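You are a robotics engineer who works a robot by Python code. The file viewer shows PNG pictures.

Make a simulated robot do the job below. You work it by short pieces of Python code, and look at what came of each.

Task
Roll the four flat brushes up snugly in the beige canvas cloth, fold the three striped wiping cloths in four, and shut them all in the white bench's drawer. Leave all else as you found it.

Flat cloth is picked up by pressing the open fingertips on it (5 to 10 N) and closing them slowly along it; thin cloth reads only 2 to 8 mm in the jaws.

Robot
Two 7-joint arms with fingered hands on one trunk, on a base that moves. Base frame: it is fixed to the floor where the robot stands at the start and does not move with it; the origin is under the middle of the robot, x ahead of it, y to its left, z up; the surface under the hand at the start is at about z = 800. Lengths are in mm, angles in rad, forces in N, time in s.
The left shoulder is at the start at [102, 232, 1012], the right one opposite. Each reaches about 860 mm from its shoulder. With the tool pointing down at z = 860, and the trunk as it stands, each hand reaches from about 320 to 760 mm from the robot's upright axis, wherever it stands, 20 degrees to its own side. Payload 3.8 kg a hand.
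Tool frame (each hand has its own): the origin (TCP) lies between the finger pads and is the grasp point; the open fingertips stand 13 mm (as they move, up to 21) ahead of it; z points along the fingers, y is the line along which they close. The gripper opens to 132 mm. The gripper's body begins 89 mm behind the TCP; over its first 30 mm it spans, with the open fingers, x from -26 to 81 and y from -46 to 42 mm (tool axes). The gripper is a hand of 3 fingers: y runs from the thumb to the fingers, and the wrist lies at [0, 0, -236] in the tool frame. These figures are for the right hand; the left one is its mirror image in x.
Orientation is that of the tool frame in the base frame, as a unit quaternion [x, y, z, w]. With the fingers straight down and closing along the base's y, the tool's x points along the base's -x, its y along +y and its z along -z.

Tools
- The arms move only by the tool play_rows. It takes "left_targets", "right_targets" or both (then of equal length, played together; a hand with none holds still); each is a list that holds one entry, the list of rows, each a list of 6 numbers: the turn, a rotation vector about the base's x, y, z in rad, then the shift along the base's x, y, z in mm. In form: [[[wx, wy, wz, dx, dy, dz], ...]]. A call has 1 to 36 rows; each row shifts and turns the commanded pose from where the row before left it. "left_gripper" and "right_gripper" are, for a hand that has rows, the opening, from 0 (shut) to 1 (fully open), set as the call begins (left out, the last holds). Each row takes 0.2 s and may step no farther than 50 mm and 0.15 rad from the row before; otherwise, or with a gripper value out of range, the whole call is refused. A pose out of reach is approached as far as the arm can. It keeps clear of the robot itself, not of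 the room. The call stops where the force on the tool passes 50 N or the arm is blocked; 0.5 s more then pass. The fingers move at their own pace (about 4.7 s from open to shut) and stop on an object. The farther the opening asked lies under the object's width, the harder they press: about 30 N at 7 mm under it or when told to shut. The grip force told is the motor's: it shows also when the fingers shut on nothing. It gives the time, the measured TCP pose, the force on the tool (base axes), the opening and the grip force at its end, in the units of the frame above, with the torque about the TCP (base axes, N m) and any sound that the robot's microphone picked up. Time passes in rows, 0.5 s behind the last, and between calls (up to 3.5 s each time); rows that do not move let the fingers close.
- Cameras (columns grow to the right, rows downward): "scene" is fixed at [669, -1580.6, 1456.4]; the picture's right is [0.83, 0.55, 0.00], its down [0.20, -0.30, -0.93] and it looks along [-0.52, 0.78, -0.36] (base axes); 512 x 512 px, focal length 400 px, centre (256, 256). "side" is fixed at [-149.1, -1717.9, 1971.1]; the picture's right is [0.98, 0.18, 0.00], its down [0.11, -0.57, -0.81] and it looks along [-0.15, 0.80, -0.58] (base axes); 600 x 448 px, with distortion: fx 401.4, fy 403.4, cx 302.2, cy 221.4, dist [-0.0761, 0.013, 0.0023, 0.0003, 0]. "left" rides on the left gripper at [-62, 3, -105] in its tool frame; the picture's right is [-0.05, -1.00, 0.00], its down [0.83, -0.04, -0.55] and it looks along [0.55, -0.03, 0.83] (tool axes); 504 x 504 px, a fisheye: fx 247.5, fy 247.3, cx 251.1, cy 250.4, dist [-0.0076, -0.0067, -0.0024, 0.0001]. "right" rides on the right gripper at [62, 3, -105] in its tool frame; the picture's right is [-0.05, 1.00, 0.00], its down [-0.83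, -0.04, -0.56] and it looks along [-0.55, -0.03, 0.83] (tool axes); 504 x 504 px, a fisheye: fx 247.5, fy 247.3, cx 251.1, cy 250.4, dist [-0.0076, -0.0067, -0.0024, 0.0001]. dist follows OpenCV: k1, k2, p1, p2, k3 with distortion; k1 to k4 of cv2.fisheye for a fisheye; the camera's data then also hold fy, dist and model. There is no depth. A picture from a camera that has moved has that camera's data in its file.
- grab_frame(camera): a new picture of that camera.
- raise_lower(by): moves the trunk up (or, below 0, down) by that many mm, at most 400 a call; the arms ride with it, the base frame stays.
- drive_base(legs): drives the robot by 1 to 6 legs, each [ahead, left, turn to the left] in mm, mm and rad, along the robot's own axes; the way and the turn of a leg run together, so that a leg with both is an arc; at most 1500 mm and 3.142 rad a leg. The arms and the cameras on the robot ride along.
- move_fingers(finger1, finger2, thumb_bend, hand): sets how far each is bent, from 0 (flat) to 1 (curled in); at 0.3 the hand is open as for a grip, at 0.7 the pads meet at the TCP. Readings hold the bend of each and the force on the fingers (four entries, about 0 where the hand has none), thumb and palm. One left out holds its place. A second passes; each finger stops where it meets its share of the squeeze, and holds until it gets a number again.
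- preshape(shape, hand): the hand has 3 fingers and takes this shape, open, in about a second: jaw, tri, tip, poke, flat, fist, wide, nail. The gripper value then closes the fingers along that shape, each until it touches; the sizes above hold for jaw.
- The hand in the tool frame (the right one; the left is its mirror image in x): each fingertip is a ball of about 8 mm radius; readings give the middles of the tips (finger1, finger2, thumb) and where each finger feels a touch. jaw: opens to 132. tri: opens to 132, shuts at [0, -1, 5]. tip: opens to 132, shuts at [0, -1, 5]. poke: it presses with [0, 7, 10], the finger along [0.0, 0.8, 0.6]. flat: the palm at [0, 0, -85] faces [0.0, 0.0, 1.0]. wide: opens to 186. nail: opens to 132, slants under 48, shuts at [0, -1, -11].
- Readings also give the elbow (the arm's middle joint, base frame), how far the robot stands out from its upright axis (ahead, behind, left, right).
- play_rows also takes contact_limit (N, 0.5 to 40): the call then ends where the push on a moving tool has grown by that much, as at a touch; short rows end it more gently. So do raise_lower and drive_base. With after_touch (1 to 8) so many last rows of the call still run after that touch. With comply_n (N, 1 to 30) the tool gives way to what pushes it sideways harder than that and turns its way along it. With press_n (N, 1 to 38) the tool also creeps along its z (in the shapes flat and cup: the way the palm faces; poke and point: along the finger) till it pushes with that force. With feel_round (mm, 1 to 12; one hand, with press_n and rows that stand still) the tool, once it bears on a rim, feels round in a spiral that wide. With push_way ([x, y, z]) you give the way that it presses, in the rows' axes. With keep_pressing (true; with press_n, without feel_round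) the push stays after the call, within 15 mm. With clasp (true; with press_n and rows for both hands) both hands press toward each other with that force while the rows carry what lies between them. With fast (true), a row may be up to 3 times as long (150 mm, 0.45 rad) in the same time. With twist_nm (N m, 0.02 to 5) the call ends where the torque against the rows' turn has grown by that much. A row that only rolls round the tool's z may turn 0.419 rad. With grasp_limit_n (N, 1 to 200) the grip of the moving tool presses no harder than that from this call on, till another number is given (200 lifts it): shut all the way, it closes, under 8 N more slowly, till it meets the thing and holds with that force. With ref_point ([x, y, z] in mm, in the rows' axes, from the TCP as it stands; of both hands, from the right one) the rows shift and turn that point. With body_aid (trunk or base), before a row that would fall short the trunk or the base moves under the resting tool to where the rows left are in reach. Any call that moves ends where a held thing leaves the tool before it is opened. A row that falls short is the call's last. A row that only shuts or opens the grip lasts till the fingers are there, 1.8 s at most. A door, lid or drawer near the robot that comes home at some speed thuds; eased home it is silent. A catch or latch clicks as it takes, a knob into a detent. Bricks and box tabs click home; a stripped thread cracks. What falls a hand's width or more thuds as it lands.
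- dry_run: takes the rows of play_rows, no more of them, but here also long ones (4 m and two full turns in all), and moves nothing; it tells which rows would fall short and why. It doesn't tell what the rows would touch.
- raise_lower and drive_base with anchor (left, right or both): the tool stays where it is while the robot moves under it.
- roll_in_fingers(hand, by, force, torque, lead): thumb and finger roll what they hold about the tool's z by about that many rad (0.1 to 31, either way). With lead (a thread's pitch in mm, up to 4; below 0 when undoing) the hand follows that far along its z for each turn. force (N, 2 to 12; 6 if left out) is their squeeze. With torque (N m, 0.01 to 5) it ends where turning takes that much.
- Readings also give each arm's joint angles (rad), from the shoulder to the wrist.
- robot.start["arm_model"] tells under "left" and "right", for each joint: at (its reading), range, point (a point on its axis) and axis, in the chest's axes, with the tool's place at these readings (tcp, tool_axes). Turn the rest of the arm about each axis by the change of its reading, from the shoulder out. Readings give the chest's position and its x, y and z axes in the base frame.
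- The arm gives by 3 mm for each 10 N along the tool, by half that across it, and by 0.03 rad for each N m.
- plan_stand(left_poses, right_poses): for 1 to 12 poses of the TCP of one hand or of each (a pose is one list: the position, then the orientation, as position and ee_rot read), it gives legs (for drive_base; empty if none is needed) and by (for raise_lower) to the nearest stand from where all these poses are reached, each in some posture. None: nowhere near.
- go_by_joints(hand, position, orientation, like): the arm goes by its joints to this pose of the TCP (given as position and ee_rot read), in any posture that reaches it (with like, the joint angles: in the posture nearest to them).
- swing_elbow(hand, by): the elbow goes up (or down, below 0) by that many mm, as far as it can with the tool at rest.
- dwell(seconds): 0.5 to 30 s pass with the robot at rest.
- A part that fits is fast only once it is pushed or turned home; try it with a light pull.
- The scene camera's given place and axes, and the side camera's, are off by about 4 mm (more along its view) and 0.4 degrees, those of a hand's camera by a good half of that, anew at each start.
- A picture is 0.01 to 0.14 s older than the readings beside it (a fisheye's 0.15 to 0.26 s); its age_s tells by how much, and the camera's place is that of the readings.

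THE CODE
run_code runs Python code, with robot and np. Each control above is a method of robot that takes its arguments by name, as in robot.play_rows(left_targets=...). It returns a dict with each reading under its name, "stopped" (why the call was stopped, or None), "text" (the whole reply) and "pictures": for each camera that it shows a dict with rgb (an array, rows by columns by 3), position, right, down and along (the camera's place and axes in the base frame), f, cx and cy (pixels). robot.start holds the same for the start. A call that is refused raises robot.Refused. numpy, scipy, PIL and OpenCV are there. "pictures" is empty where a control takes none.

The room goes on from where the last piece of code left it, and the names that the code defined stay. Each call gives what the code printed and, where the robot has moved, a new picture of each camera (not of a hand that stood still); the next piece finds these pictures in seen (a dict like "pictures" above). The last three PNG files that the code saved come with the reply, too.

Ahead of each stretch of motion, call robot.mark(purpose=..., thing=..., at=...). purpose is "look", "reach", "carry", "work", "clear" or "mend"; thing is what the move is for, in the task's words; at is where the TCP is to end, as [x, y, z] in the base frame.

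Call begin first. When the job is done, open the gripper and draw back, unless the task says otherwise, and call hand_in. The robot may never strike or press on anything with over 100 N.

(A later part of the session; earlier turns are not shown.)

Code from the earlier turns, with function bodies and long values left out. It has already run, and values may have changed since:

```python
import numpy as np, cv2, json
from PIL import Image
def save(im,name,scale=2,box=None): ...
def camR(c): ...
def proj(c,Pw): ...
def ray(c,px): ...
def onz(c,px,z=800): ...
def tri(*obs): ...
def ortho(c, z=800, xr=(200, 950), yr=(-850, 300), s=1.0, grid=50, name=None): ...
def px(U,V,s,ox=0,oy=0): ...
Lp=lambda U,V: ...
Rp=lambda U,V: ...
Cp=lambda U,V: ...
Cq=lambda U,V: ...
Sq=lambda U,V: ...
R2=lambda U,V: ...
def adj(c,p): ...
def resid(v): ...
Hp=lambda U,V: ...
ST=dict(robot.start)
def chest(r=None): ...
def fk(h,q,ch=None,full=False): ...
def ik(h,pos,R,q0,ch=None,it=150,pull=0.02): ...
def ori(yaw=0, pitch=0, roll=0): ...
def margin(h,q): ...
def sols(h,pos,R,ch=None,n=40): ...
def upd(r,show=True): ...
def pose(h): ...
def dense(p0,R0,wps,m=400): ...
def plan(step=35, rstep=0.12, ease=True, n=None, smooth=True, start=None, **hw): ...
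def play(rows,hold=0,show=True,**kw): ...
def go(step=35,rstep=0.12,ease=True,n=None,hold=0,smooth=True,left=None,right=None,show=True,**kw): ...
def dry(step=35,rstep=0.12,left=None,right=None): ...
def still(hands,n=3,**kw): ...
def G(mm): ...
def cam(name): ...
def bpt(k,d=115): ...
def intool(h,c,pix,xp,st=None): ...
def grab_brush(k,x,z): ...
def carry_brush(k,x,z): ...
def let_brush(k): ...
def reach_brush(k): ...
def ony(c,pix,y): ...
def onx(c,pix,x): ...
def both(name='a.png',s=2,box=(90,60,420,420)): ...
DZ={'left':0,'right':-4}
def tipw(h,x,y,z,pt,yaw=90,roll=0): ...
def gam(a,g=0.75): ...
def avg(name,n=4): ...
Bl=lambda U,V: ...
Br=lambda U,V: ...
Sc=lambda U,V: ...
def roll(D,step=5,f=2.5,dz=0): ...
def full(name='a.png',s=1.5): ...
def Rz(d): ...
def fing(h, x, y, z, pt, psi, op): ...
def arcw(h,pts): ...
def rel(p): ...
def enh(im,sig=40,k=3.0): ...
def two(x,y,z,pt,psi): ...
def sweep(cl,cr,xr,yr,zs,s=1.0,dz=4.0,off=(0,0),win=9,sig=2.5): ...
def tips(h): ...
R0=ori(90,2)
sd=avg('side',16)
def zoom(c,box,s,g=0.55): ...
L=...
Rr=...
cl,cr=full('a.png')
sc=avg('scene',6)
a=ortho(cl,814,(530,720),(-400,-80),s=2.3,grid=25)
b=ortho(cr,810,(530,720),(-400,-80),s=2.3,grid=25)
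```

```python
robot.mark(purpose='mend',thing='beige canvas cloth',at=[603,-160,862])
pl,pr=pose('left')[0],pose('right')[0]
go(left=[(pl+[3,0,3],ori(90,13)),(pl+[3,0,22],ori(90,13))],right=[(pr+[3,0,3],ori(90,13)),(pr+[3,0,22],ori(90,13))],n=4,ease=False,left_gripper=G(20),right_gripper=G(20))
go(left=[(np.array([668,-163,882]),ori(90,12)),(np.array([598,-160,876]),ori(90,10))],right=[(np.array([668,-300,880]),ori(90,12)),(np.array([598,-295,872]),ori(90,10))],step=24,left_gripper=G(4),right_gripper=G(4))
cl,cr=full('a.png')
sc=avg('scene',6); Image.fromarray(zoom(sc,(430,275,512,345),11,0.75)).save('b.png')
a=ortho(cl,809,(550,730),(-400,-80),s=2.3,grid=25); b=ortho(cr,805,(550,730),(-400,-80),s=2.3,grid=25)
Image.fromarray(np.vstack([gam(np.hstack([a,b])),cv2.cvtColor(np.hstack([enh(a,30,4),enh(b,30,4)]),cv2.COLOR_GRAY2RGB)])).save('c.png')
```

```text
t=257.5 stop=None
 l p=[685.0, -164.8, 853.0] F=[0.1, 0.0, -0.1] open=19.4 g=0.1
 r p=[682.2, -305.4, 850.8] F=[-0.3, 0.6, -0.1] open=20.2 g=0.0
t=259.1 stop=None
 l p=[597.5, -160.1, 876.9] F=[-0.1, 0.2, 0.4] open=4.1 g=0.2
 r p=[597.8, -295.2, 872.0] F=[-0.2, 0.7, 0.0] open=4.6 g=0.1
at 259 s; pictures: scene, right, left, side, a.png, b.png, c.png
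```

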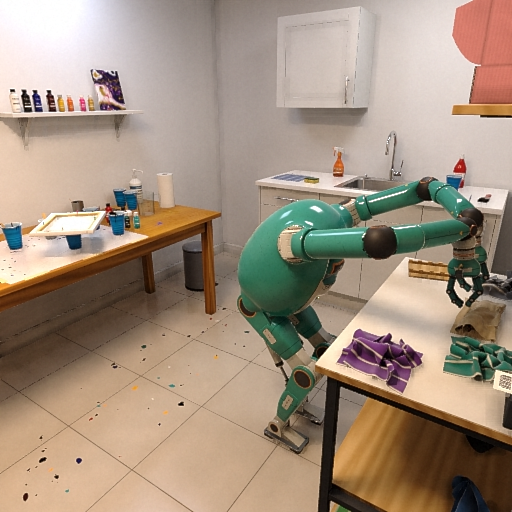

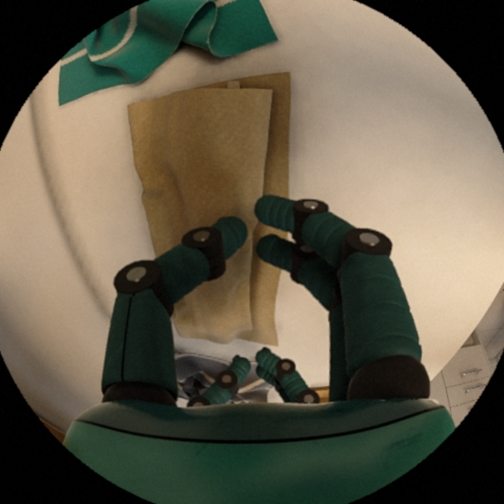

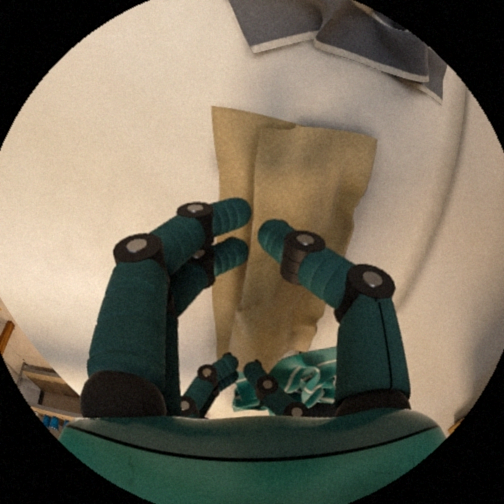

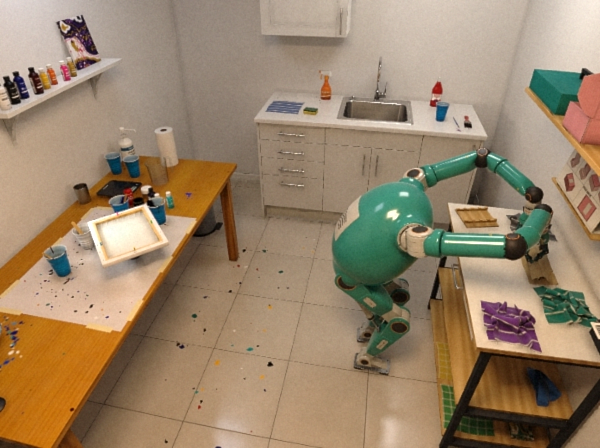

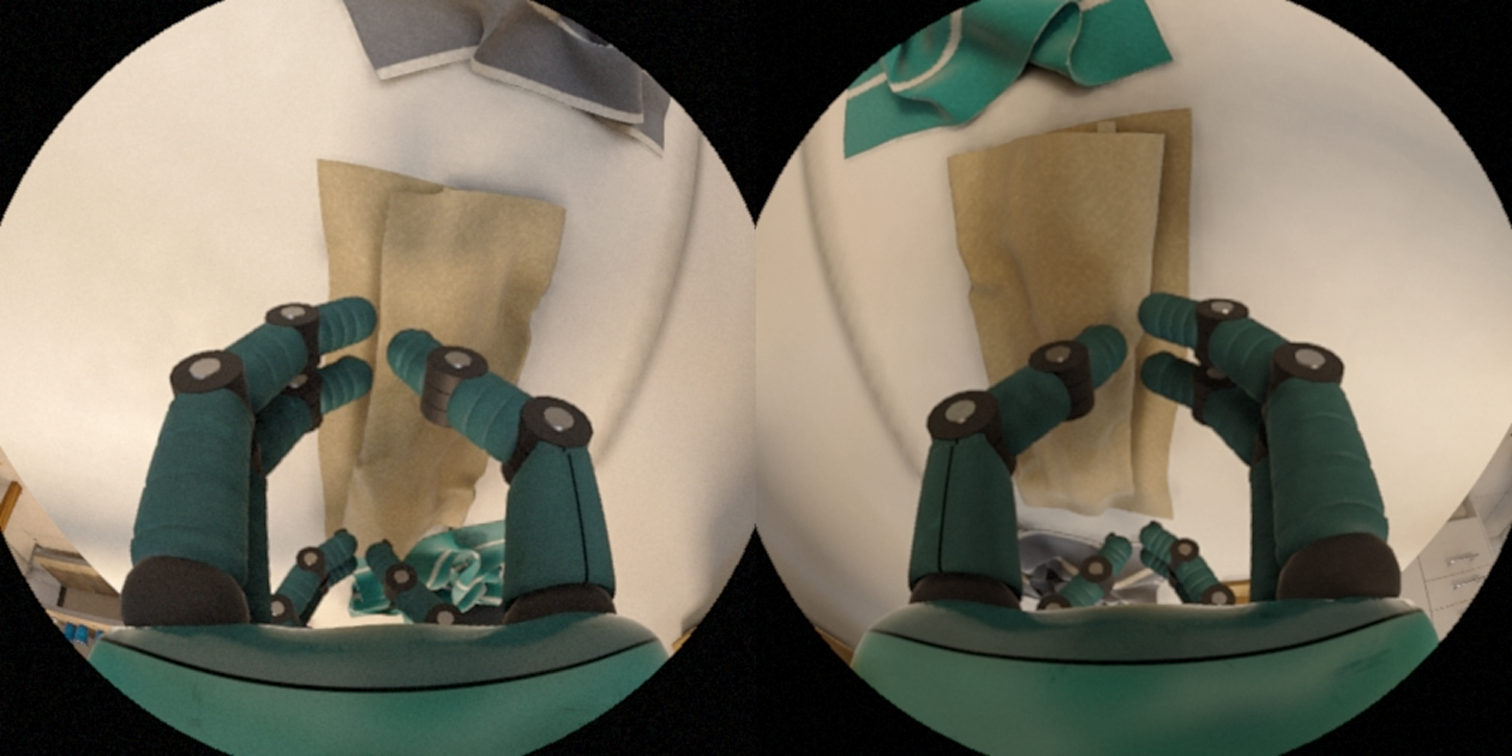

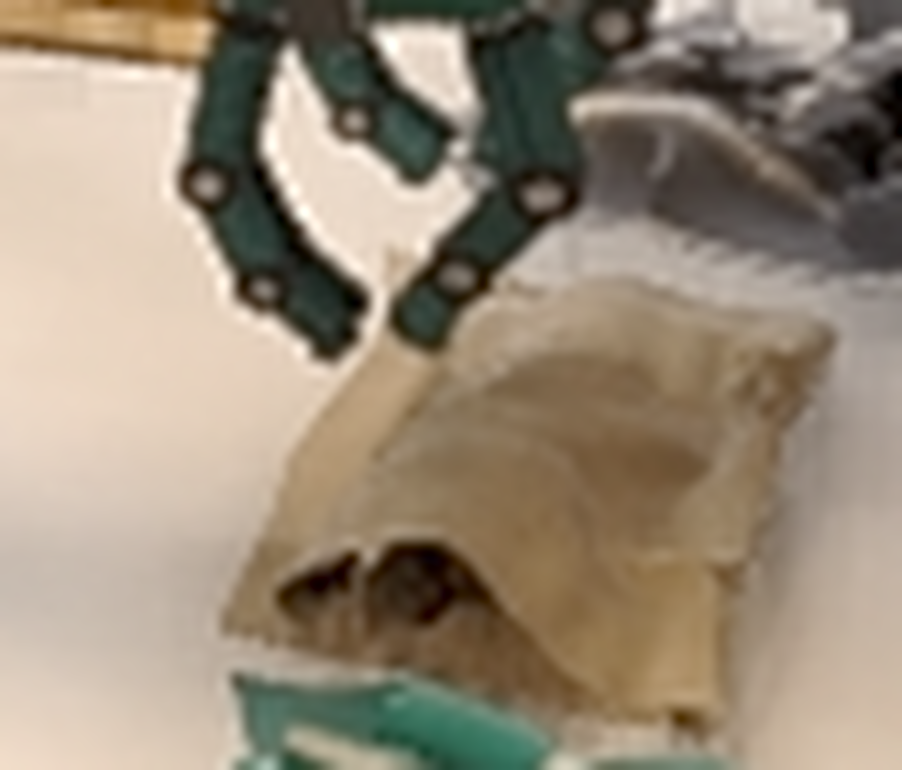

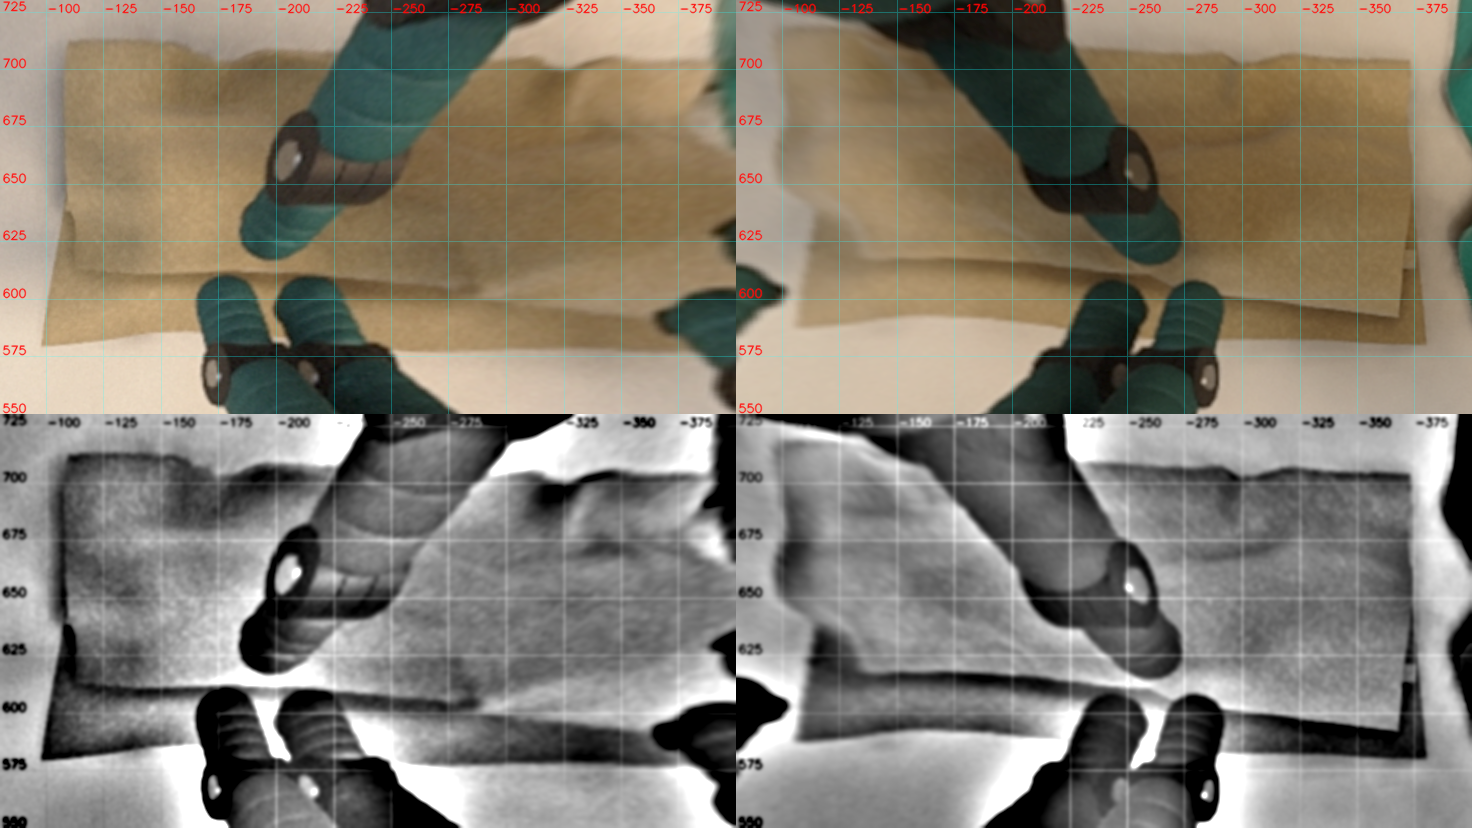

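```python
L=[fing('left',596,-160,821,12,0,4)]; Rr=[fing('right',592,-295,821,12,0,4)]
go(left=L,right=Rr,step=18)
still(['left','right'],5,press_n=5,push_way=[0,0,-1])
for h in('left','right'): print(h,(tips(h)-[0,0,DZ[h]]).round(1).tolist(),ST[h+'_finger forces'],ST[h+'_wrist_torque'])
zl=tips('left')[:2,2].mean(); zr=tips('right')[:2,2].mean()+4
def cin(h,x0,y,z,ops,shift):
    W=[]
    for op,sh in zip(ops,shift):
        pt=np.degrees(np.arcsin(4.2/(op+17)))+0.6*op/100
        W.append(fing(h,x0+4-op-sh,y,z,pt,0,op))
    return W
ops=[15,30,50,70]; sh=[4,10,18,26]
go(left=cin('left',596,-160,zl,ops,sh),right=cin('right',592,-295,zr,ops,sh),n=12,ease=False,press_n=5,push_way=[0,0,-1],left_gripper=G(70),right_gripper=G(70))
for h in('left','right'): print(h,(tips(h)-[0,0,DZ[h]]).round(1).tolist(),ST[h+'_finger forces'],ST[h+'_wrist_torque'])
cl,cr=full('a.png')
sc=avg('scene',4); Image.fromarray(zoom(sc,(410,275,512,345),10,0.75)).save('b.png')
```

```text
t=260.6 stop=None
 l p=[604.9, -160.0, 827.2] F=[-0.2, 0.3, 0.7] open=4.1 g=0.1
 r p=[602.4, -294.0, 830.7] F=[0.2, -0.6, 11.6] open=5.3 g=0.1
t=262.1 stop=None
 l p=[604.7, -160.6, 821.3] F=[-1.3, 0.8, 4.6] open=4.2 g=0.1
 r p=[601.7, -294.6, 831.6] F=[0.1, 0.6, 3.8] open=3.2 g=0.1
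left [[596.6, -148.4, 814.7], [597.4, -172.2, 814.7], [616.1, -160.2, 819.7]] [0.0, 0.0, 0.1, 0.0, 0.0, 0.0] [-0.04, -0.05, -0.01]
right [[592.2, -306.5, 828.7], [592.9, -283.0, 828.3], [613.4, -294.6, 833.8]] [0.0, 0.0, 0.0, 0.0, 0.1, 0.1] [-0.09, -0.09, -0.02]
t=265.0 stop=None
 l p=[549.0, -160.6, 829.7] F=[1.4, 0.5, 8.5] open=33.8 g=0.8
 r p=[543.4, -295.0, 827.4] F=[1.1, 0.3, 5.9] open=69.0 g=0.0
left [[523.4, -148.5, 822.6], [523.4, -172.1, 823.1], [571.9, -160.1, 827.5]] [0.0, 0.1, 0.1, 0.0, 4.7, 0.0] [-0.08, -0.28, 0.01]
right [[500.8, -306.9, 823.9], [500.9, -283.1, 822.9], [586.8, -294.5, 830.1]] [0.0, 0.1, 0.1, 0.1, 0.8, 0.0] [-0.08, -0.31, -0.02]
at 266 s; pictures: scene, right, left, side, a.png, b.png
```

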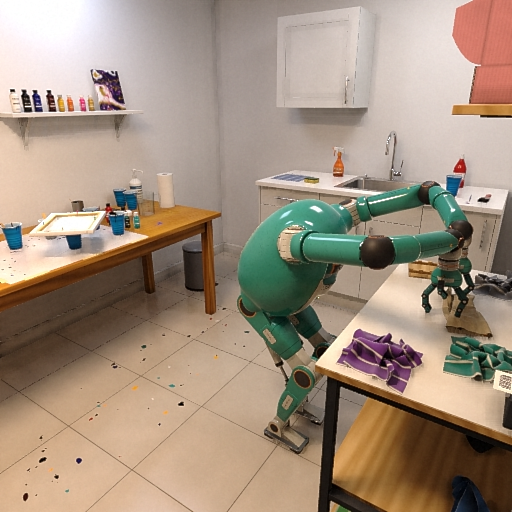

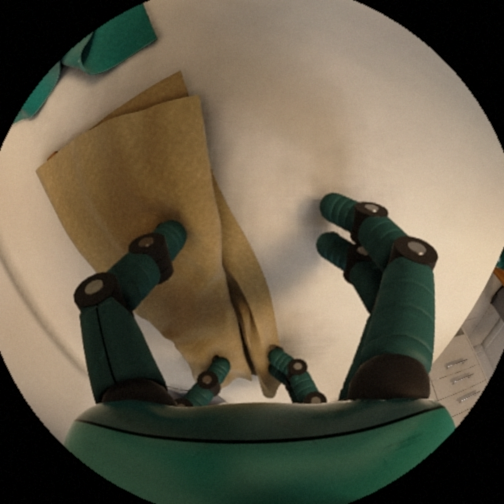

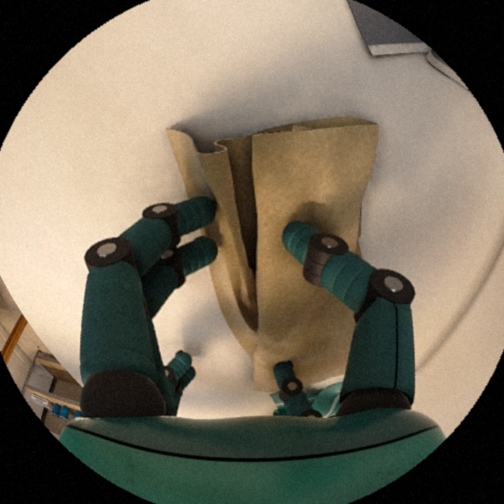

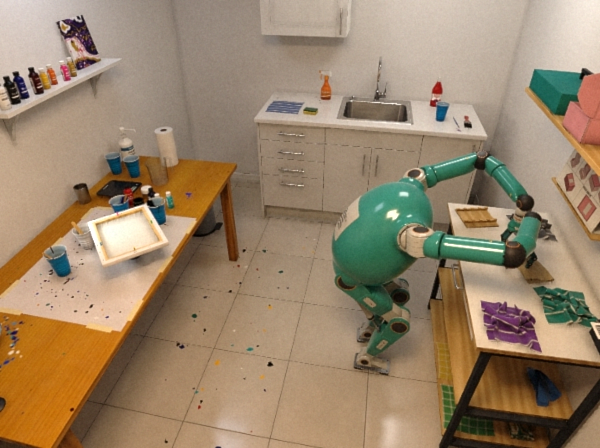

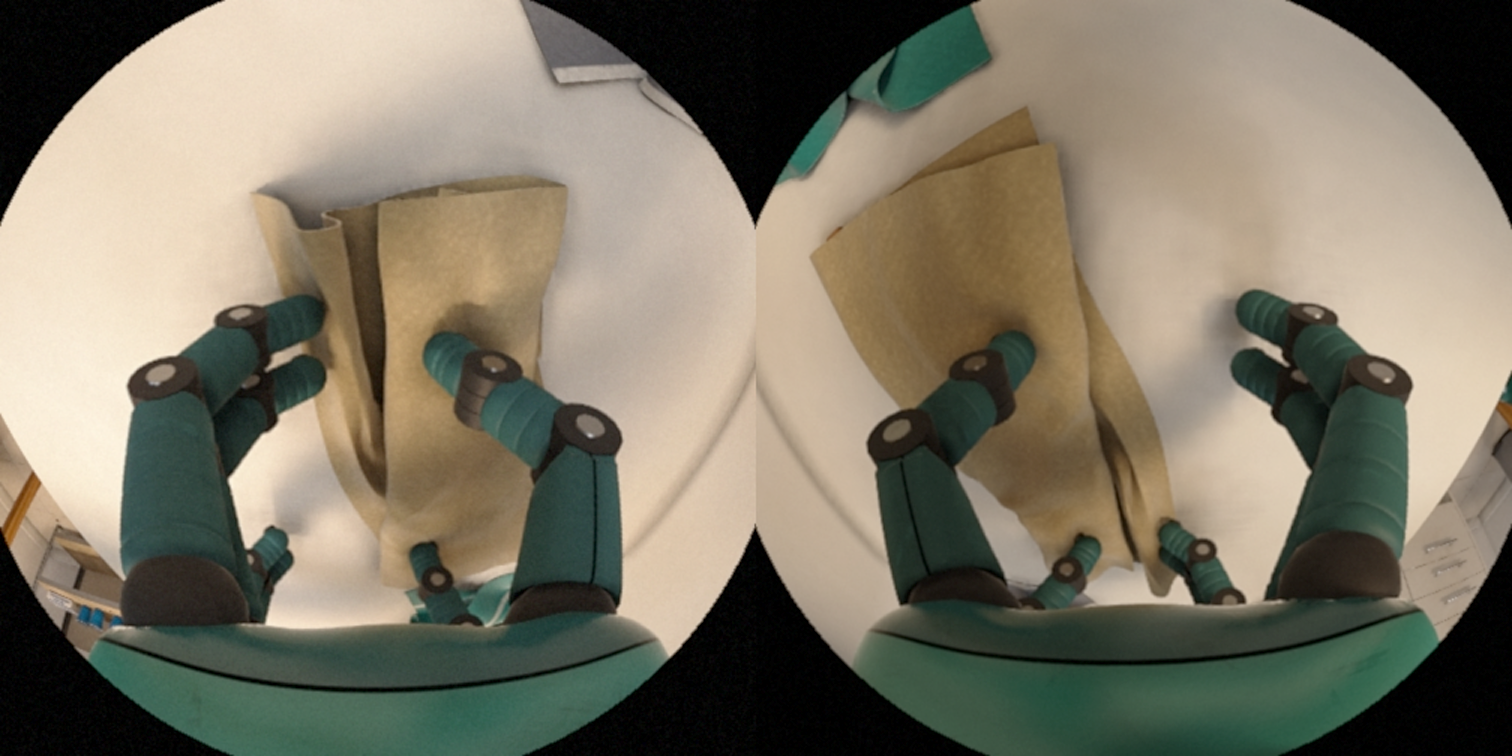

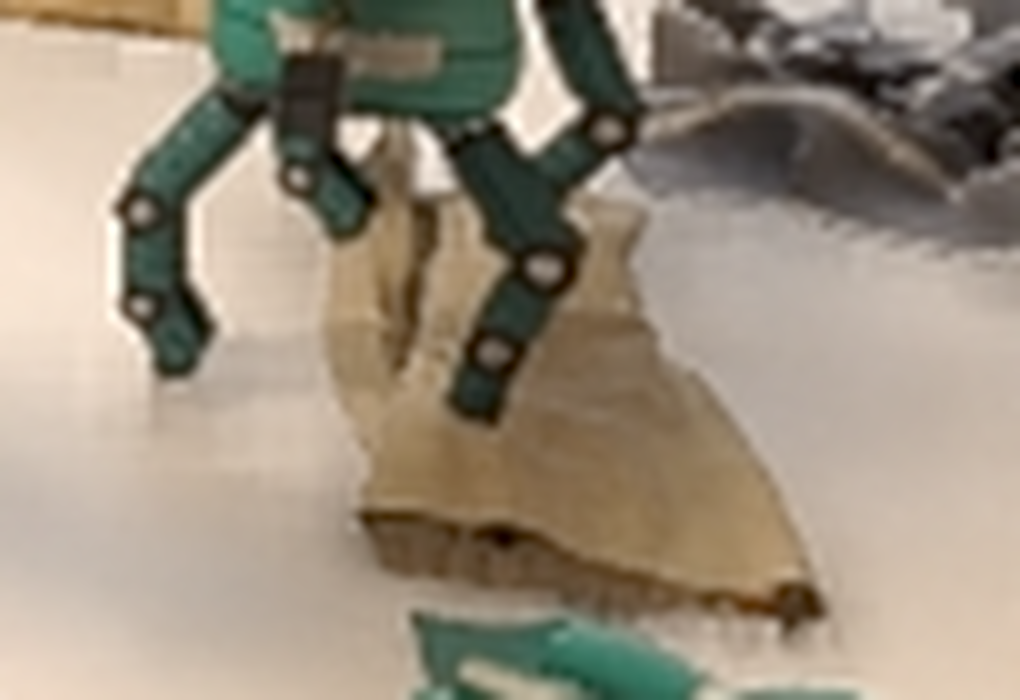

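```python
print(ST['chest position'],ST['trunk travel left (down, up)'],ST['stands out'],ST['robot x, y, heading'])
for x,pt in[(345,0),(420,-20),(420,-35),(480,-25),(480,-35),(540,-20),(540,-30),(590,-20)]:
    print(x,pt,end=': ')
    dry(left=[(np.array([x,-160,830.]),ori(90,pt))],right=[(np.array([x,-300,826.]),ori(90,pt))])
cl=avg('left',4); cr=avg('right',4)
a=ortho(cl,816,(490,720),(-400,-70),s=2.2,grid=25); b=ortho(cr,812,(490,720),(-400,-70),s=2.2,grid=25)
Image.fromarray(gam(np.hstack([a,b]))).save('c.png')
```

```text
[36.2, -218.6, 1001.5] [-300.0, 182.0] [630.0, 290.0, 380.0, 400.0] [-18.3, -222.0, -0.001]
345 0: 8 rows: every row is in reach
left fingertips at the last pose, as now bent (base frame): [[317.0, -147.0, 821.0], [317.0, -171.0, 821.0], [367.0, -159.0, 821.0]]
right fingertips at the last pose, as now bent (base frame): [[301.0, -312.0, 818.0], [301.0, -288.0, 818.0], [388.0, -300.0, 817.0]]
420 -20: 6 rows: every row is in reach
left fingertips at the last pose, as now bent (base frame): [[392.0, -147.0, 831.0], [393.0, -171.0, 831.0], [439.0, -159.0, 814.0]]
right fingertips at the last pose, as now bent (base frame): [[377.0, -312.0, 833.0], [377.0, -288.0, 833.0], [459.0, -300.0, 803.0]]
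420 -35: 8 rows: every row is in reach
left fingertips at the last pose, as now bent (base frame): [[394.0, -147.0, 837.0], [395.0, -171.0, 837.0], [435.0, -159.0, 809.0]]
right fingertips at the last pose, as now bent (base frame): [[381.0, -312.0, 843.0], [381.0, -288.0, 843.0], [452.0, -300.0, 793.0]]
480 -25: 6 rows: every row is in reach
left fingertips at the last pose, as now bent (base frame): [[452.0, -147.0, 833.0], [453.0, -171.0, 833.0], [498.0, -159.0, 812.0]]
right fingertips at the last pose, as now bent (base frame): [[438.0, -312.0, 836.0], [438.0, -288.0, 836.0], [517.0, -300.0, 799.0]]
480 -35: 8 rows: every row is in reach
left fingertips at the last pose, as now bent (base frame): [[454.0, -147.0, 837.0], [454.0, -171.0, 837.0], [495.0, -159.0, 809.0]]
right fingertips at the last pose, as now bent (base frame): [[441.0, -312.0, 843.0], [441.0, -288.0, 843.0], [512.0, -300.0, 793.0]]
540 -20: 5 rows: every row is in reach
left fingertips at the last pose, as now bent (base frame): [[512.0, -147.0, 831.0], [512.0, -171.0, 831.0], [559.0, -159.0, 814.0]]
right fingertips at the last pose, as now bent (base frame): [[497.0, -312.0, 833.0], [497.0, -288.0, 833.0], [579.0, -300.0, 803.0]]
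540 -30: 7 rows: every row is in reach
left fingertips at the last pose, as now bent (base frame): [[513.0, -147.0, 836.0], [514.0, -171.0, 835.0], [556.0, -159.0, 811.0]]
right fingertips at the last pose, as now bent (base frame): [[499.0, -312.0, 840.0], [499.0, -288.0, 840.0], [575.0, -300.0, 796.0]]
590 -20: 5 rows: every row is in reach
left fingertips at the last pose, as now bent (base frame): [[562.0, -147.0, 831.0], [562.0, -171.0, 831.0], [609.0, -159.0, 814.0]]
right fingertips at the last pose, as now bent (base frame): [[547.0, -312.0, 833.0], [547.0, -288.0, 833.0], [628.0, -300.0, 803.0]]
at 266 s; pictures: scene, side, c.png
```

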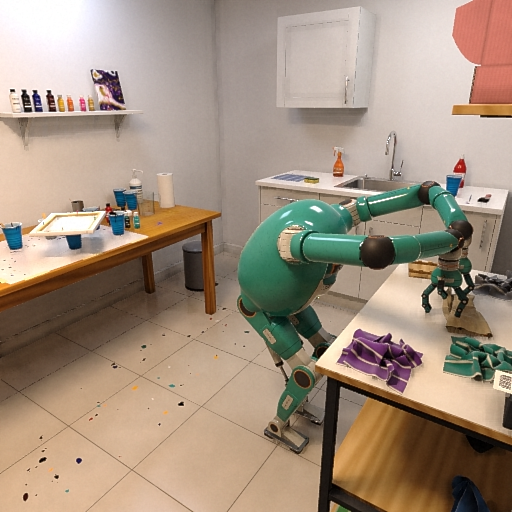

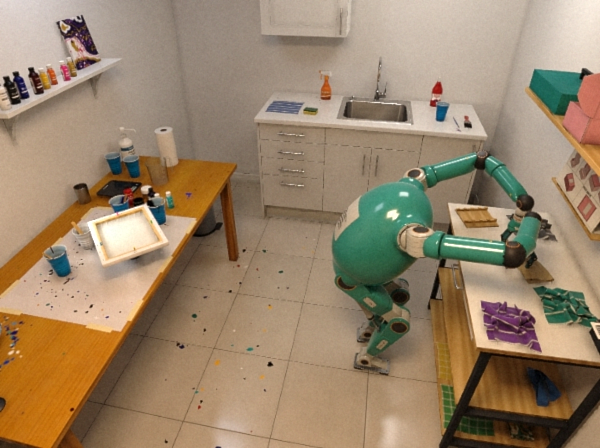

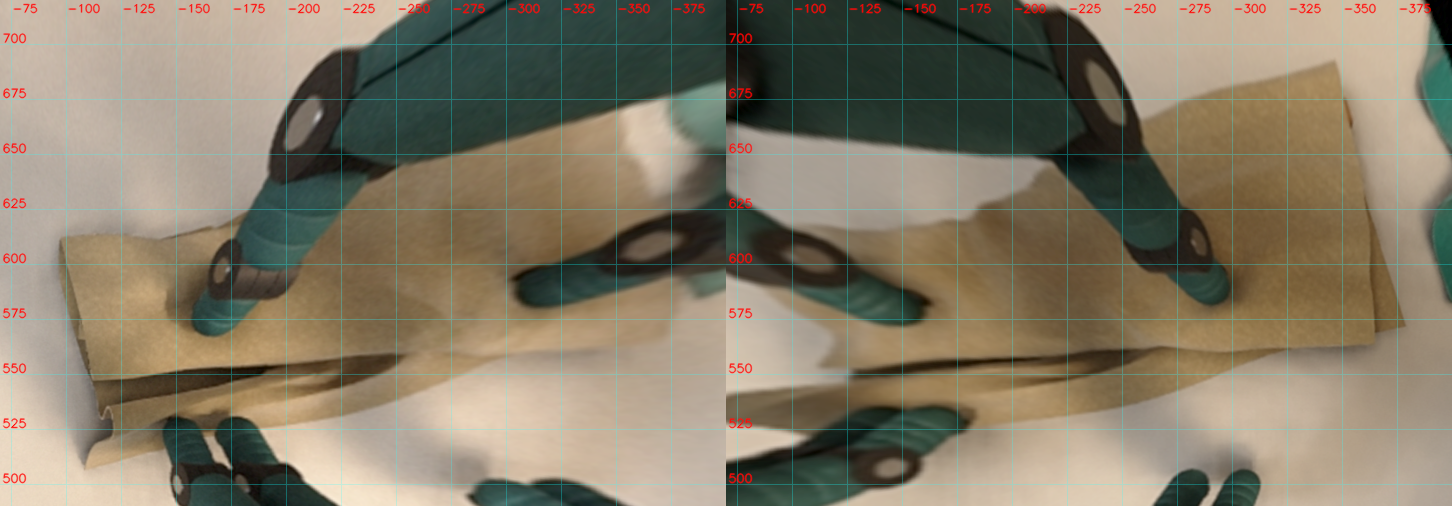

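```python
robot.mark(purpose='mend',thing='beige canvas cloth',at=[546,-137,821])
pl,pr=pose('left'),pose('right')
L=[(pl[0]+[0,2,22],pl[1]),fing('left',537,-142,850,5,5,0),fing('left',537,-138,840,5,6,0)]
Rr=[(pr[0]+[0,2,22],pr[1]),fing('right',540,-265,850,5,8,0),fing('right',547,-252,840,5,12,0)]
go(left=L,right=Rr,n=12,ease=False,left_gripper=0,right_gripper=0,grasp_limit_n=5)
go(left=[fing('left',537,-138,819,5,6,0)],right=[fing('right',547,-252,819,5,12,0)],step=10)
still(['left','right'],4,press_n=5,push_way=[0,0,-1])
for h in('left','right'): print(h,(tips(h)-[0,0,DZ[h]]).round(1).tolist(),ST[h+'_finger forces'],ST[h+'_wrist_torque'])
cl,cr=full('a.png')
```

```text
t=267.2 stop=stopped in row 3 (left hand): the held thing left the tool; the commanded pose is now the measured one
 l p=[548.0, -157.7, 846.4] F=[0.0, -0.5, 0.5] open=20.6 g=0.0
 r p=[542.6, -293.3, 844.7] F=[-0.3, 0.5, -0.2] open=48.6 g=0.1
t=269.5 stop=None
 l p=[544.6, -137.0, 825.1] F=[0.0, 0.1, 0.8] open=0.0 g=5.2
 r p=[554.9, -249.8, 820.4] F=[-0.4, 0.4, 0.1] open=0.0 g=5.5
t=270.5 stop=None
 l p=[544.4, -137.1, 821.5] F=[-0.2, 0.3, 3.2] open=0.0 g=4.8
 r p=[554.4, -250.3, 817.2] F=[-1.2, 0.0, 4.0] open=0.0 g=5.0
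left [[539.2, -125.3, 815.6], [541.5, -150.0, 816.5], [546.7, -137.2, 817.0]] [0.0, 0.0, 0.0, 0.0, 0.1, 0.0] [-0.02, -0.02, 0.0]
right [[554.1, -262.6, 814.6], [548.2, -239.5, 815.9], [558.2, -249.2, 816.6]] [0.0, 0.0, 0.1, 0.1, 0.1, 0.0] [-0.1, -0.05, -0.02]
at 271 s; pictures: scene, right, left, side, a.png
```

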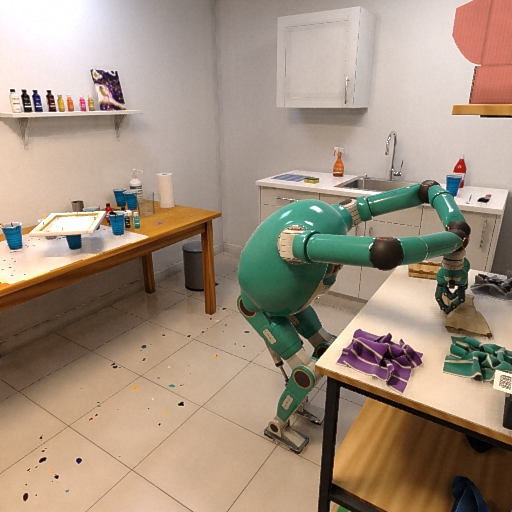

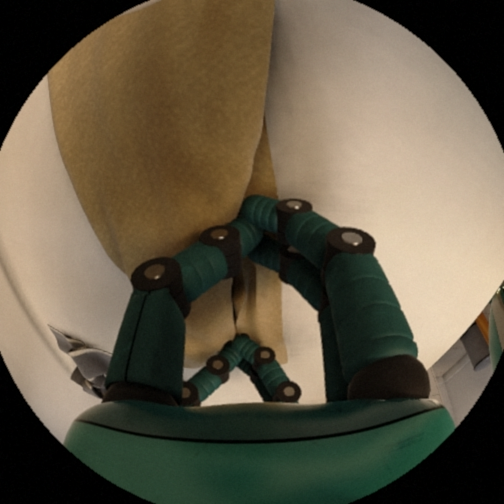

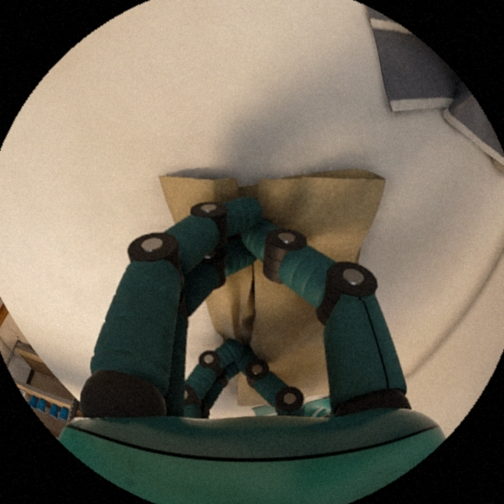

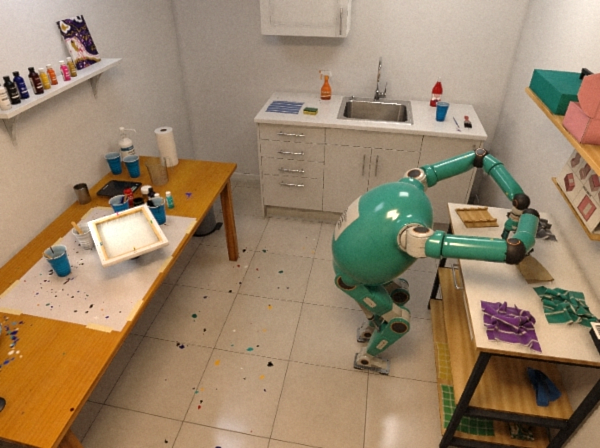

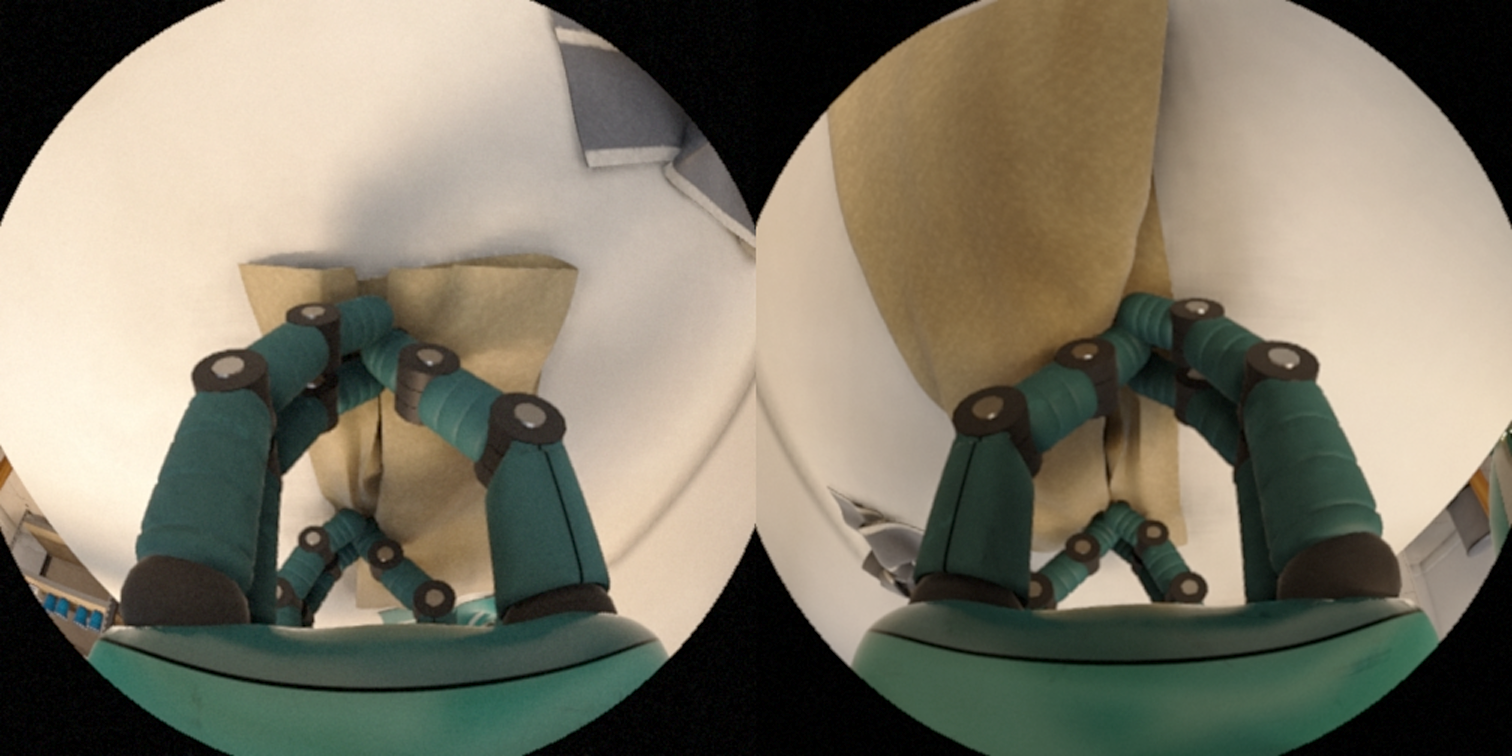

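```python
def spread(op1,dthumb,n,psis,dh=2.0):
    W={}
    for h,psi in psis.items():
        T=tips(h); f=T[:2].mean(0); t=T[2]; z=f[2]-DZ[h]
        d=Rz(psi)@np.array([1.,0,0]); op0=(t-f)@d-17
        W[h]=[]
        for k in (1/3,2/3,1):
            op=op0+(op1-op0)*k; tt=t+d*dthumb*k; ff=tt-d*(op+17)
            pt=np.degrees(np.arcsin(dh/(op+17)))+0.5*op/100
            W[h].append(fing(h,ff[0],ff[1],z,pt,psi,op))
    go(**W,n=n,ease=False,press_n=5,push_way=[0,0,-1],**{h+'_gripper':G(op1) for h in psis})
    for h in psis: print(h,(tips(h)-[0,0,DZ[h]]).round(1).tolist(),ST[h+'_finger forces'],ST[h+'_wrist_torque'])
spread(30,0,6,{'left':6,'right':12},dh=1.5)
cl,cr=full('a.png')
```

```text
t=272.2 stop=None
 l p=[522.9, -139.8, 820.9] F=[0.4, 1.0, 3.3] open=28.9 g=0.1
 r p=[535.0, -253.7, 816.0] F=[-0.8, 0.4, 5.1] open=29.2 g=0.1
left [[499.7, -130.2, 814.6], [503.9, -153.8, 816.3], [545.2, -137.3, 817.8]] [0.0, 0.0, 0.0, 0.0, 0.0, 0.0] [-0.06, 0.02, -0.01]
right [[516.0, -269.4, 815.0], [510.0, -246.7, 815.1], [553.8, -249.9, 817.7]] [0.1, 0.1, 0.1, 0.1, 0.0, 0.0] [-0.15, 0.05, -0.01]
at 272 s; pictures: scene, right, left, side, a.png
```

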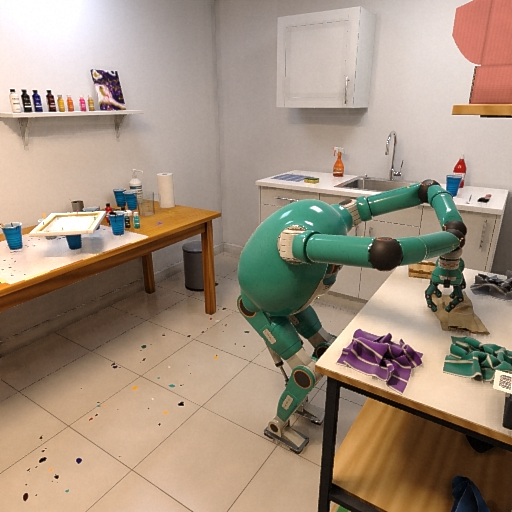

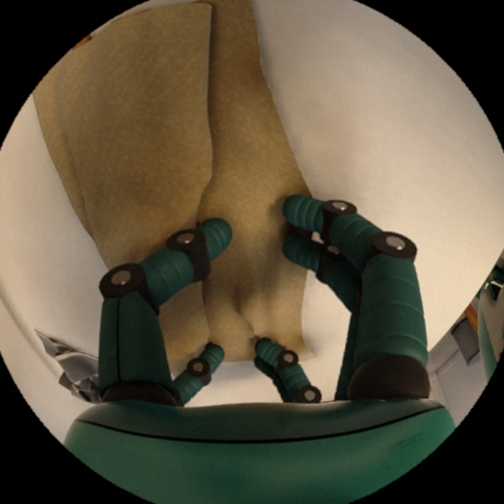

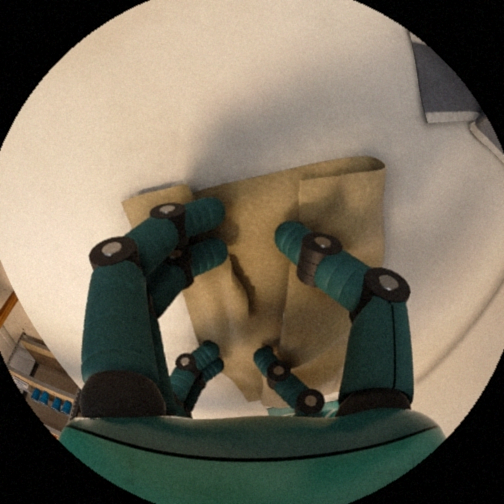

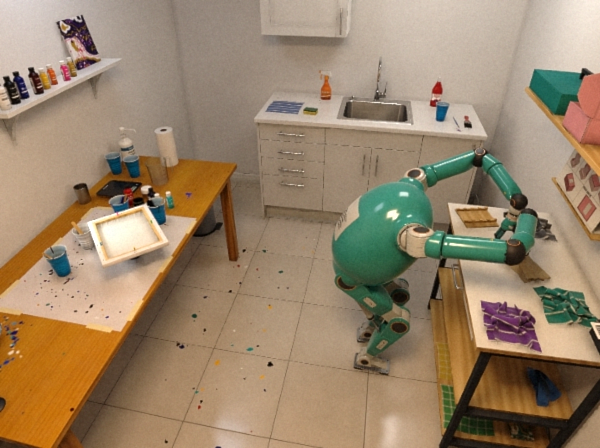

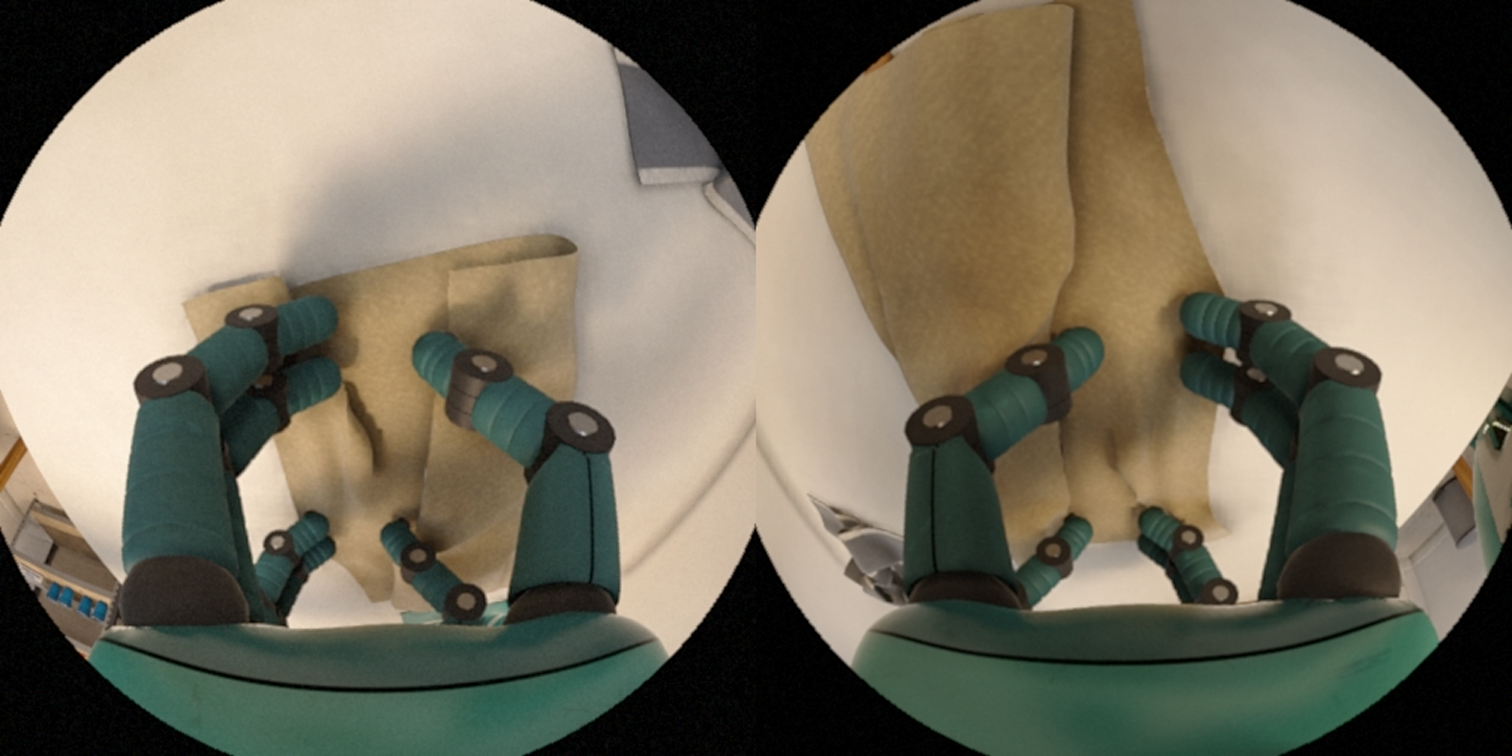

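```python
cl=avg('left',6); cr=avg('right',6)
a=ortho(cl,814,(440,700),(-400,-60),s=2.2,grid=25); b=ortho(cr,810,(440,700),(-400,-60),s=2.2,grid=25)
Image.fromarray(gam(np.hstack([a,b]))).save('c.png')
sc=avg('scene',8); Image.fromarray(zoom(sc,(420,285,500,345),12,0.65)).save('b.png')
Image.fromarray(np.hstack([zoom(cl,(250,130,400,280),4.5,0.7),zoom(cr,(20,0,220,150),4.5,0.7)])).save('a.png')
```

```text
at 272 s; pictures: c.png, b.png, a.png
```

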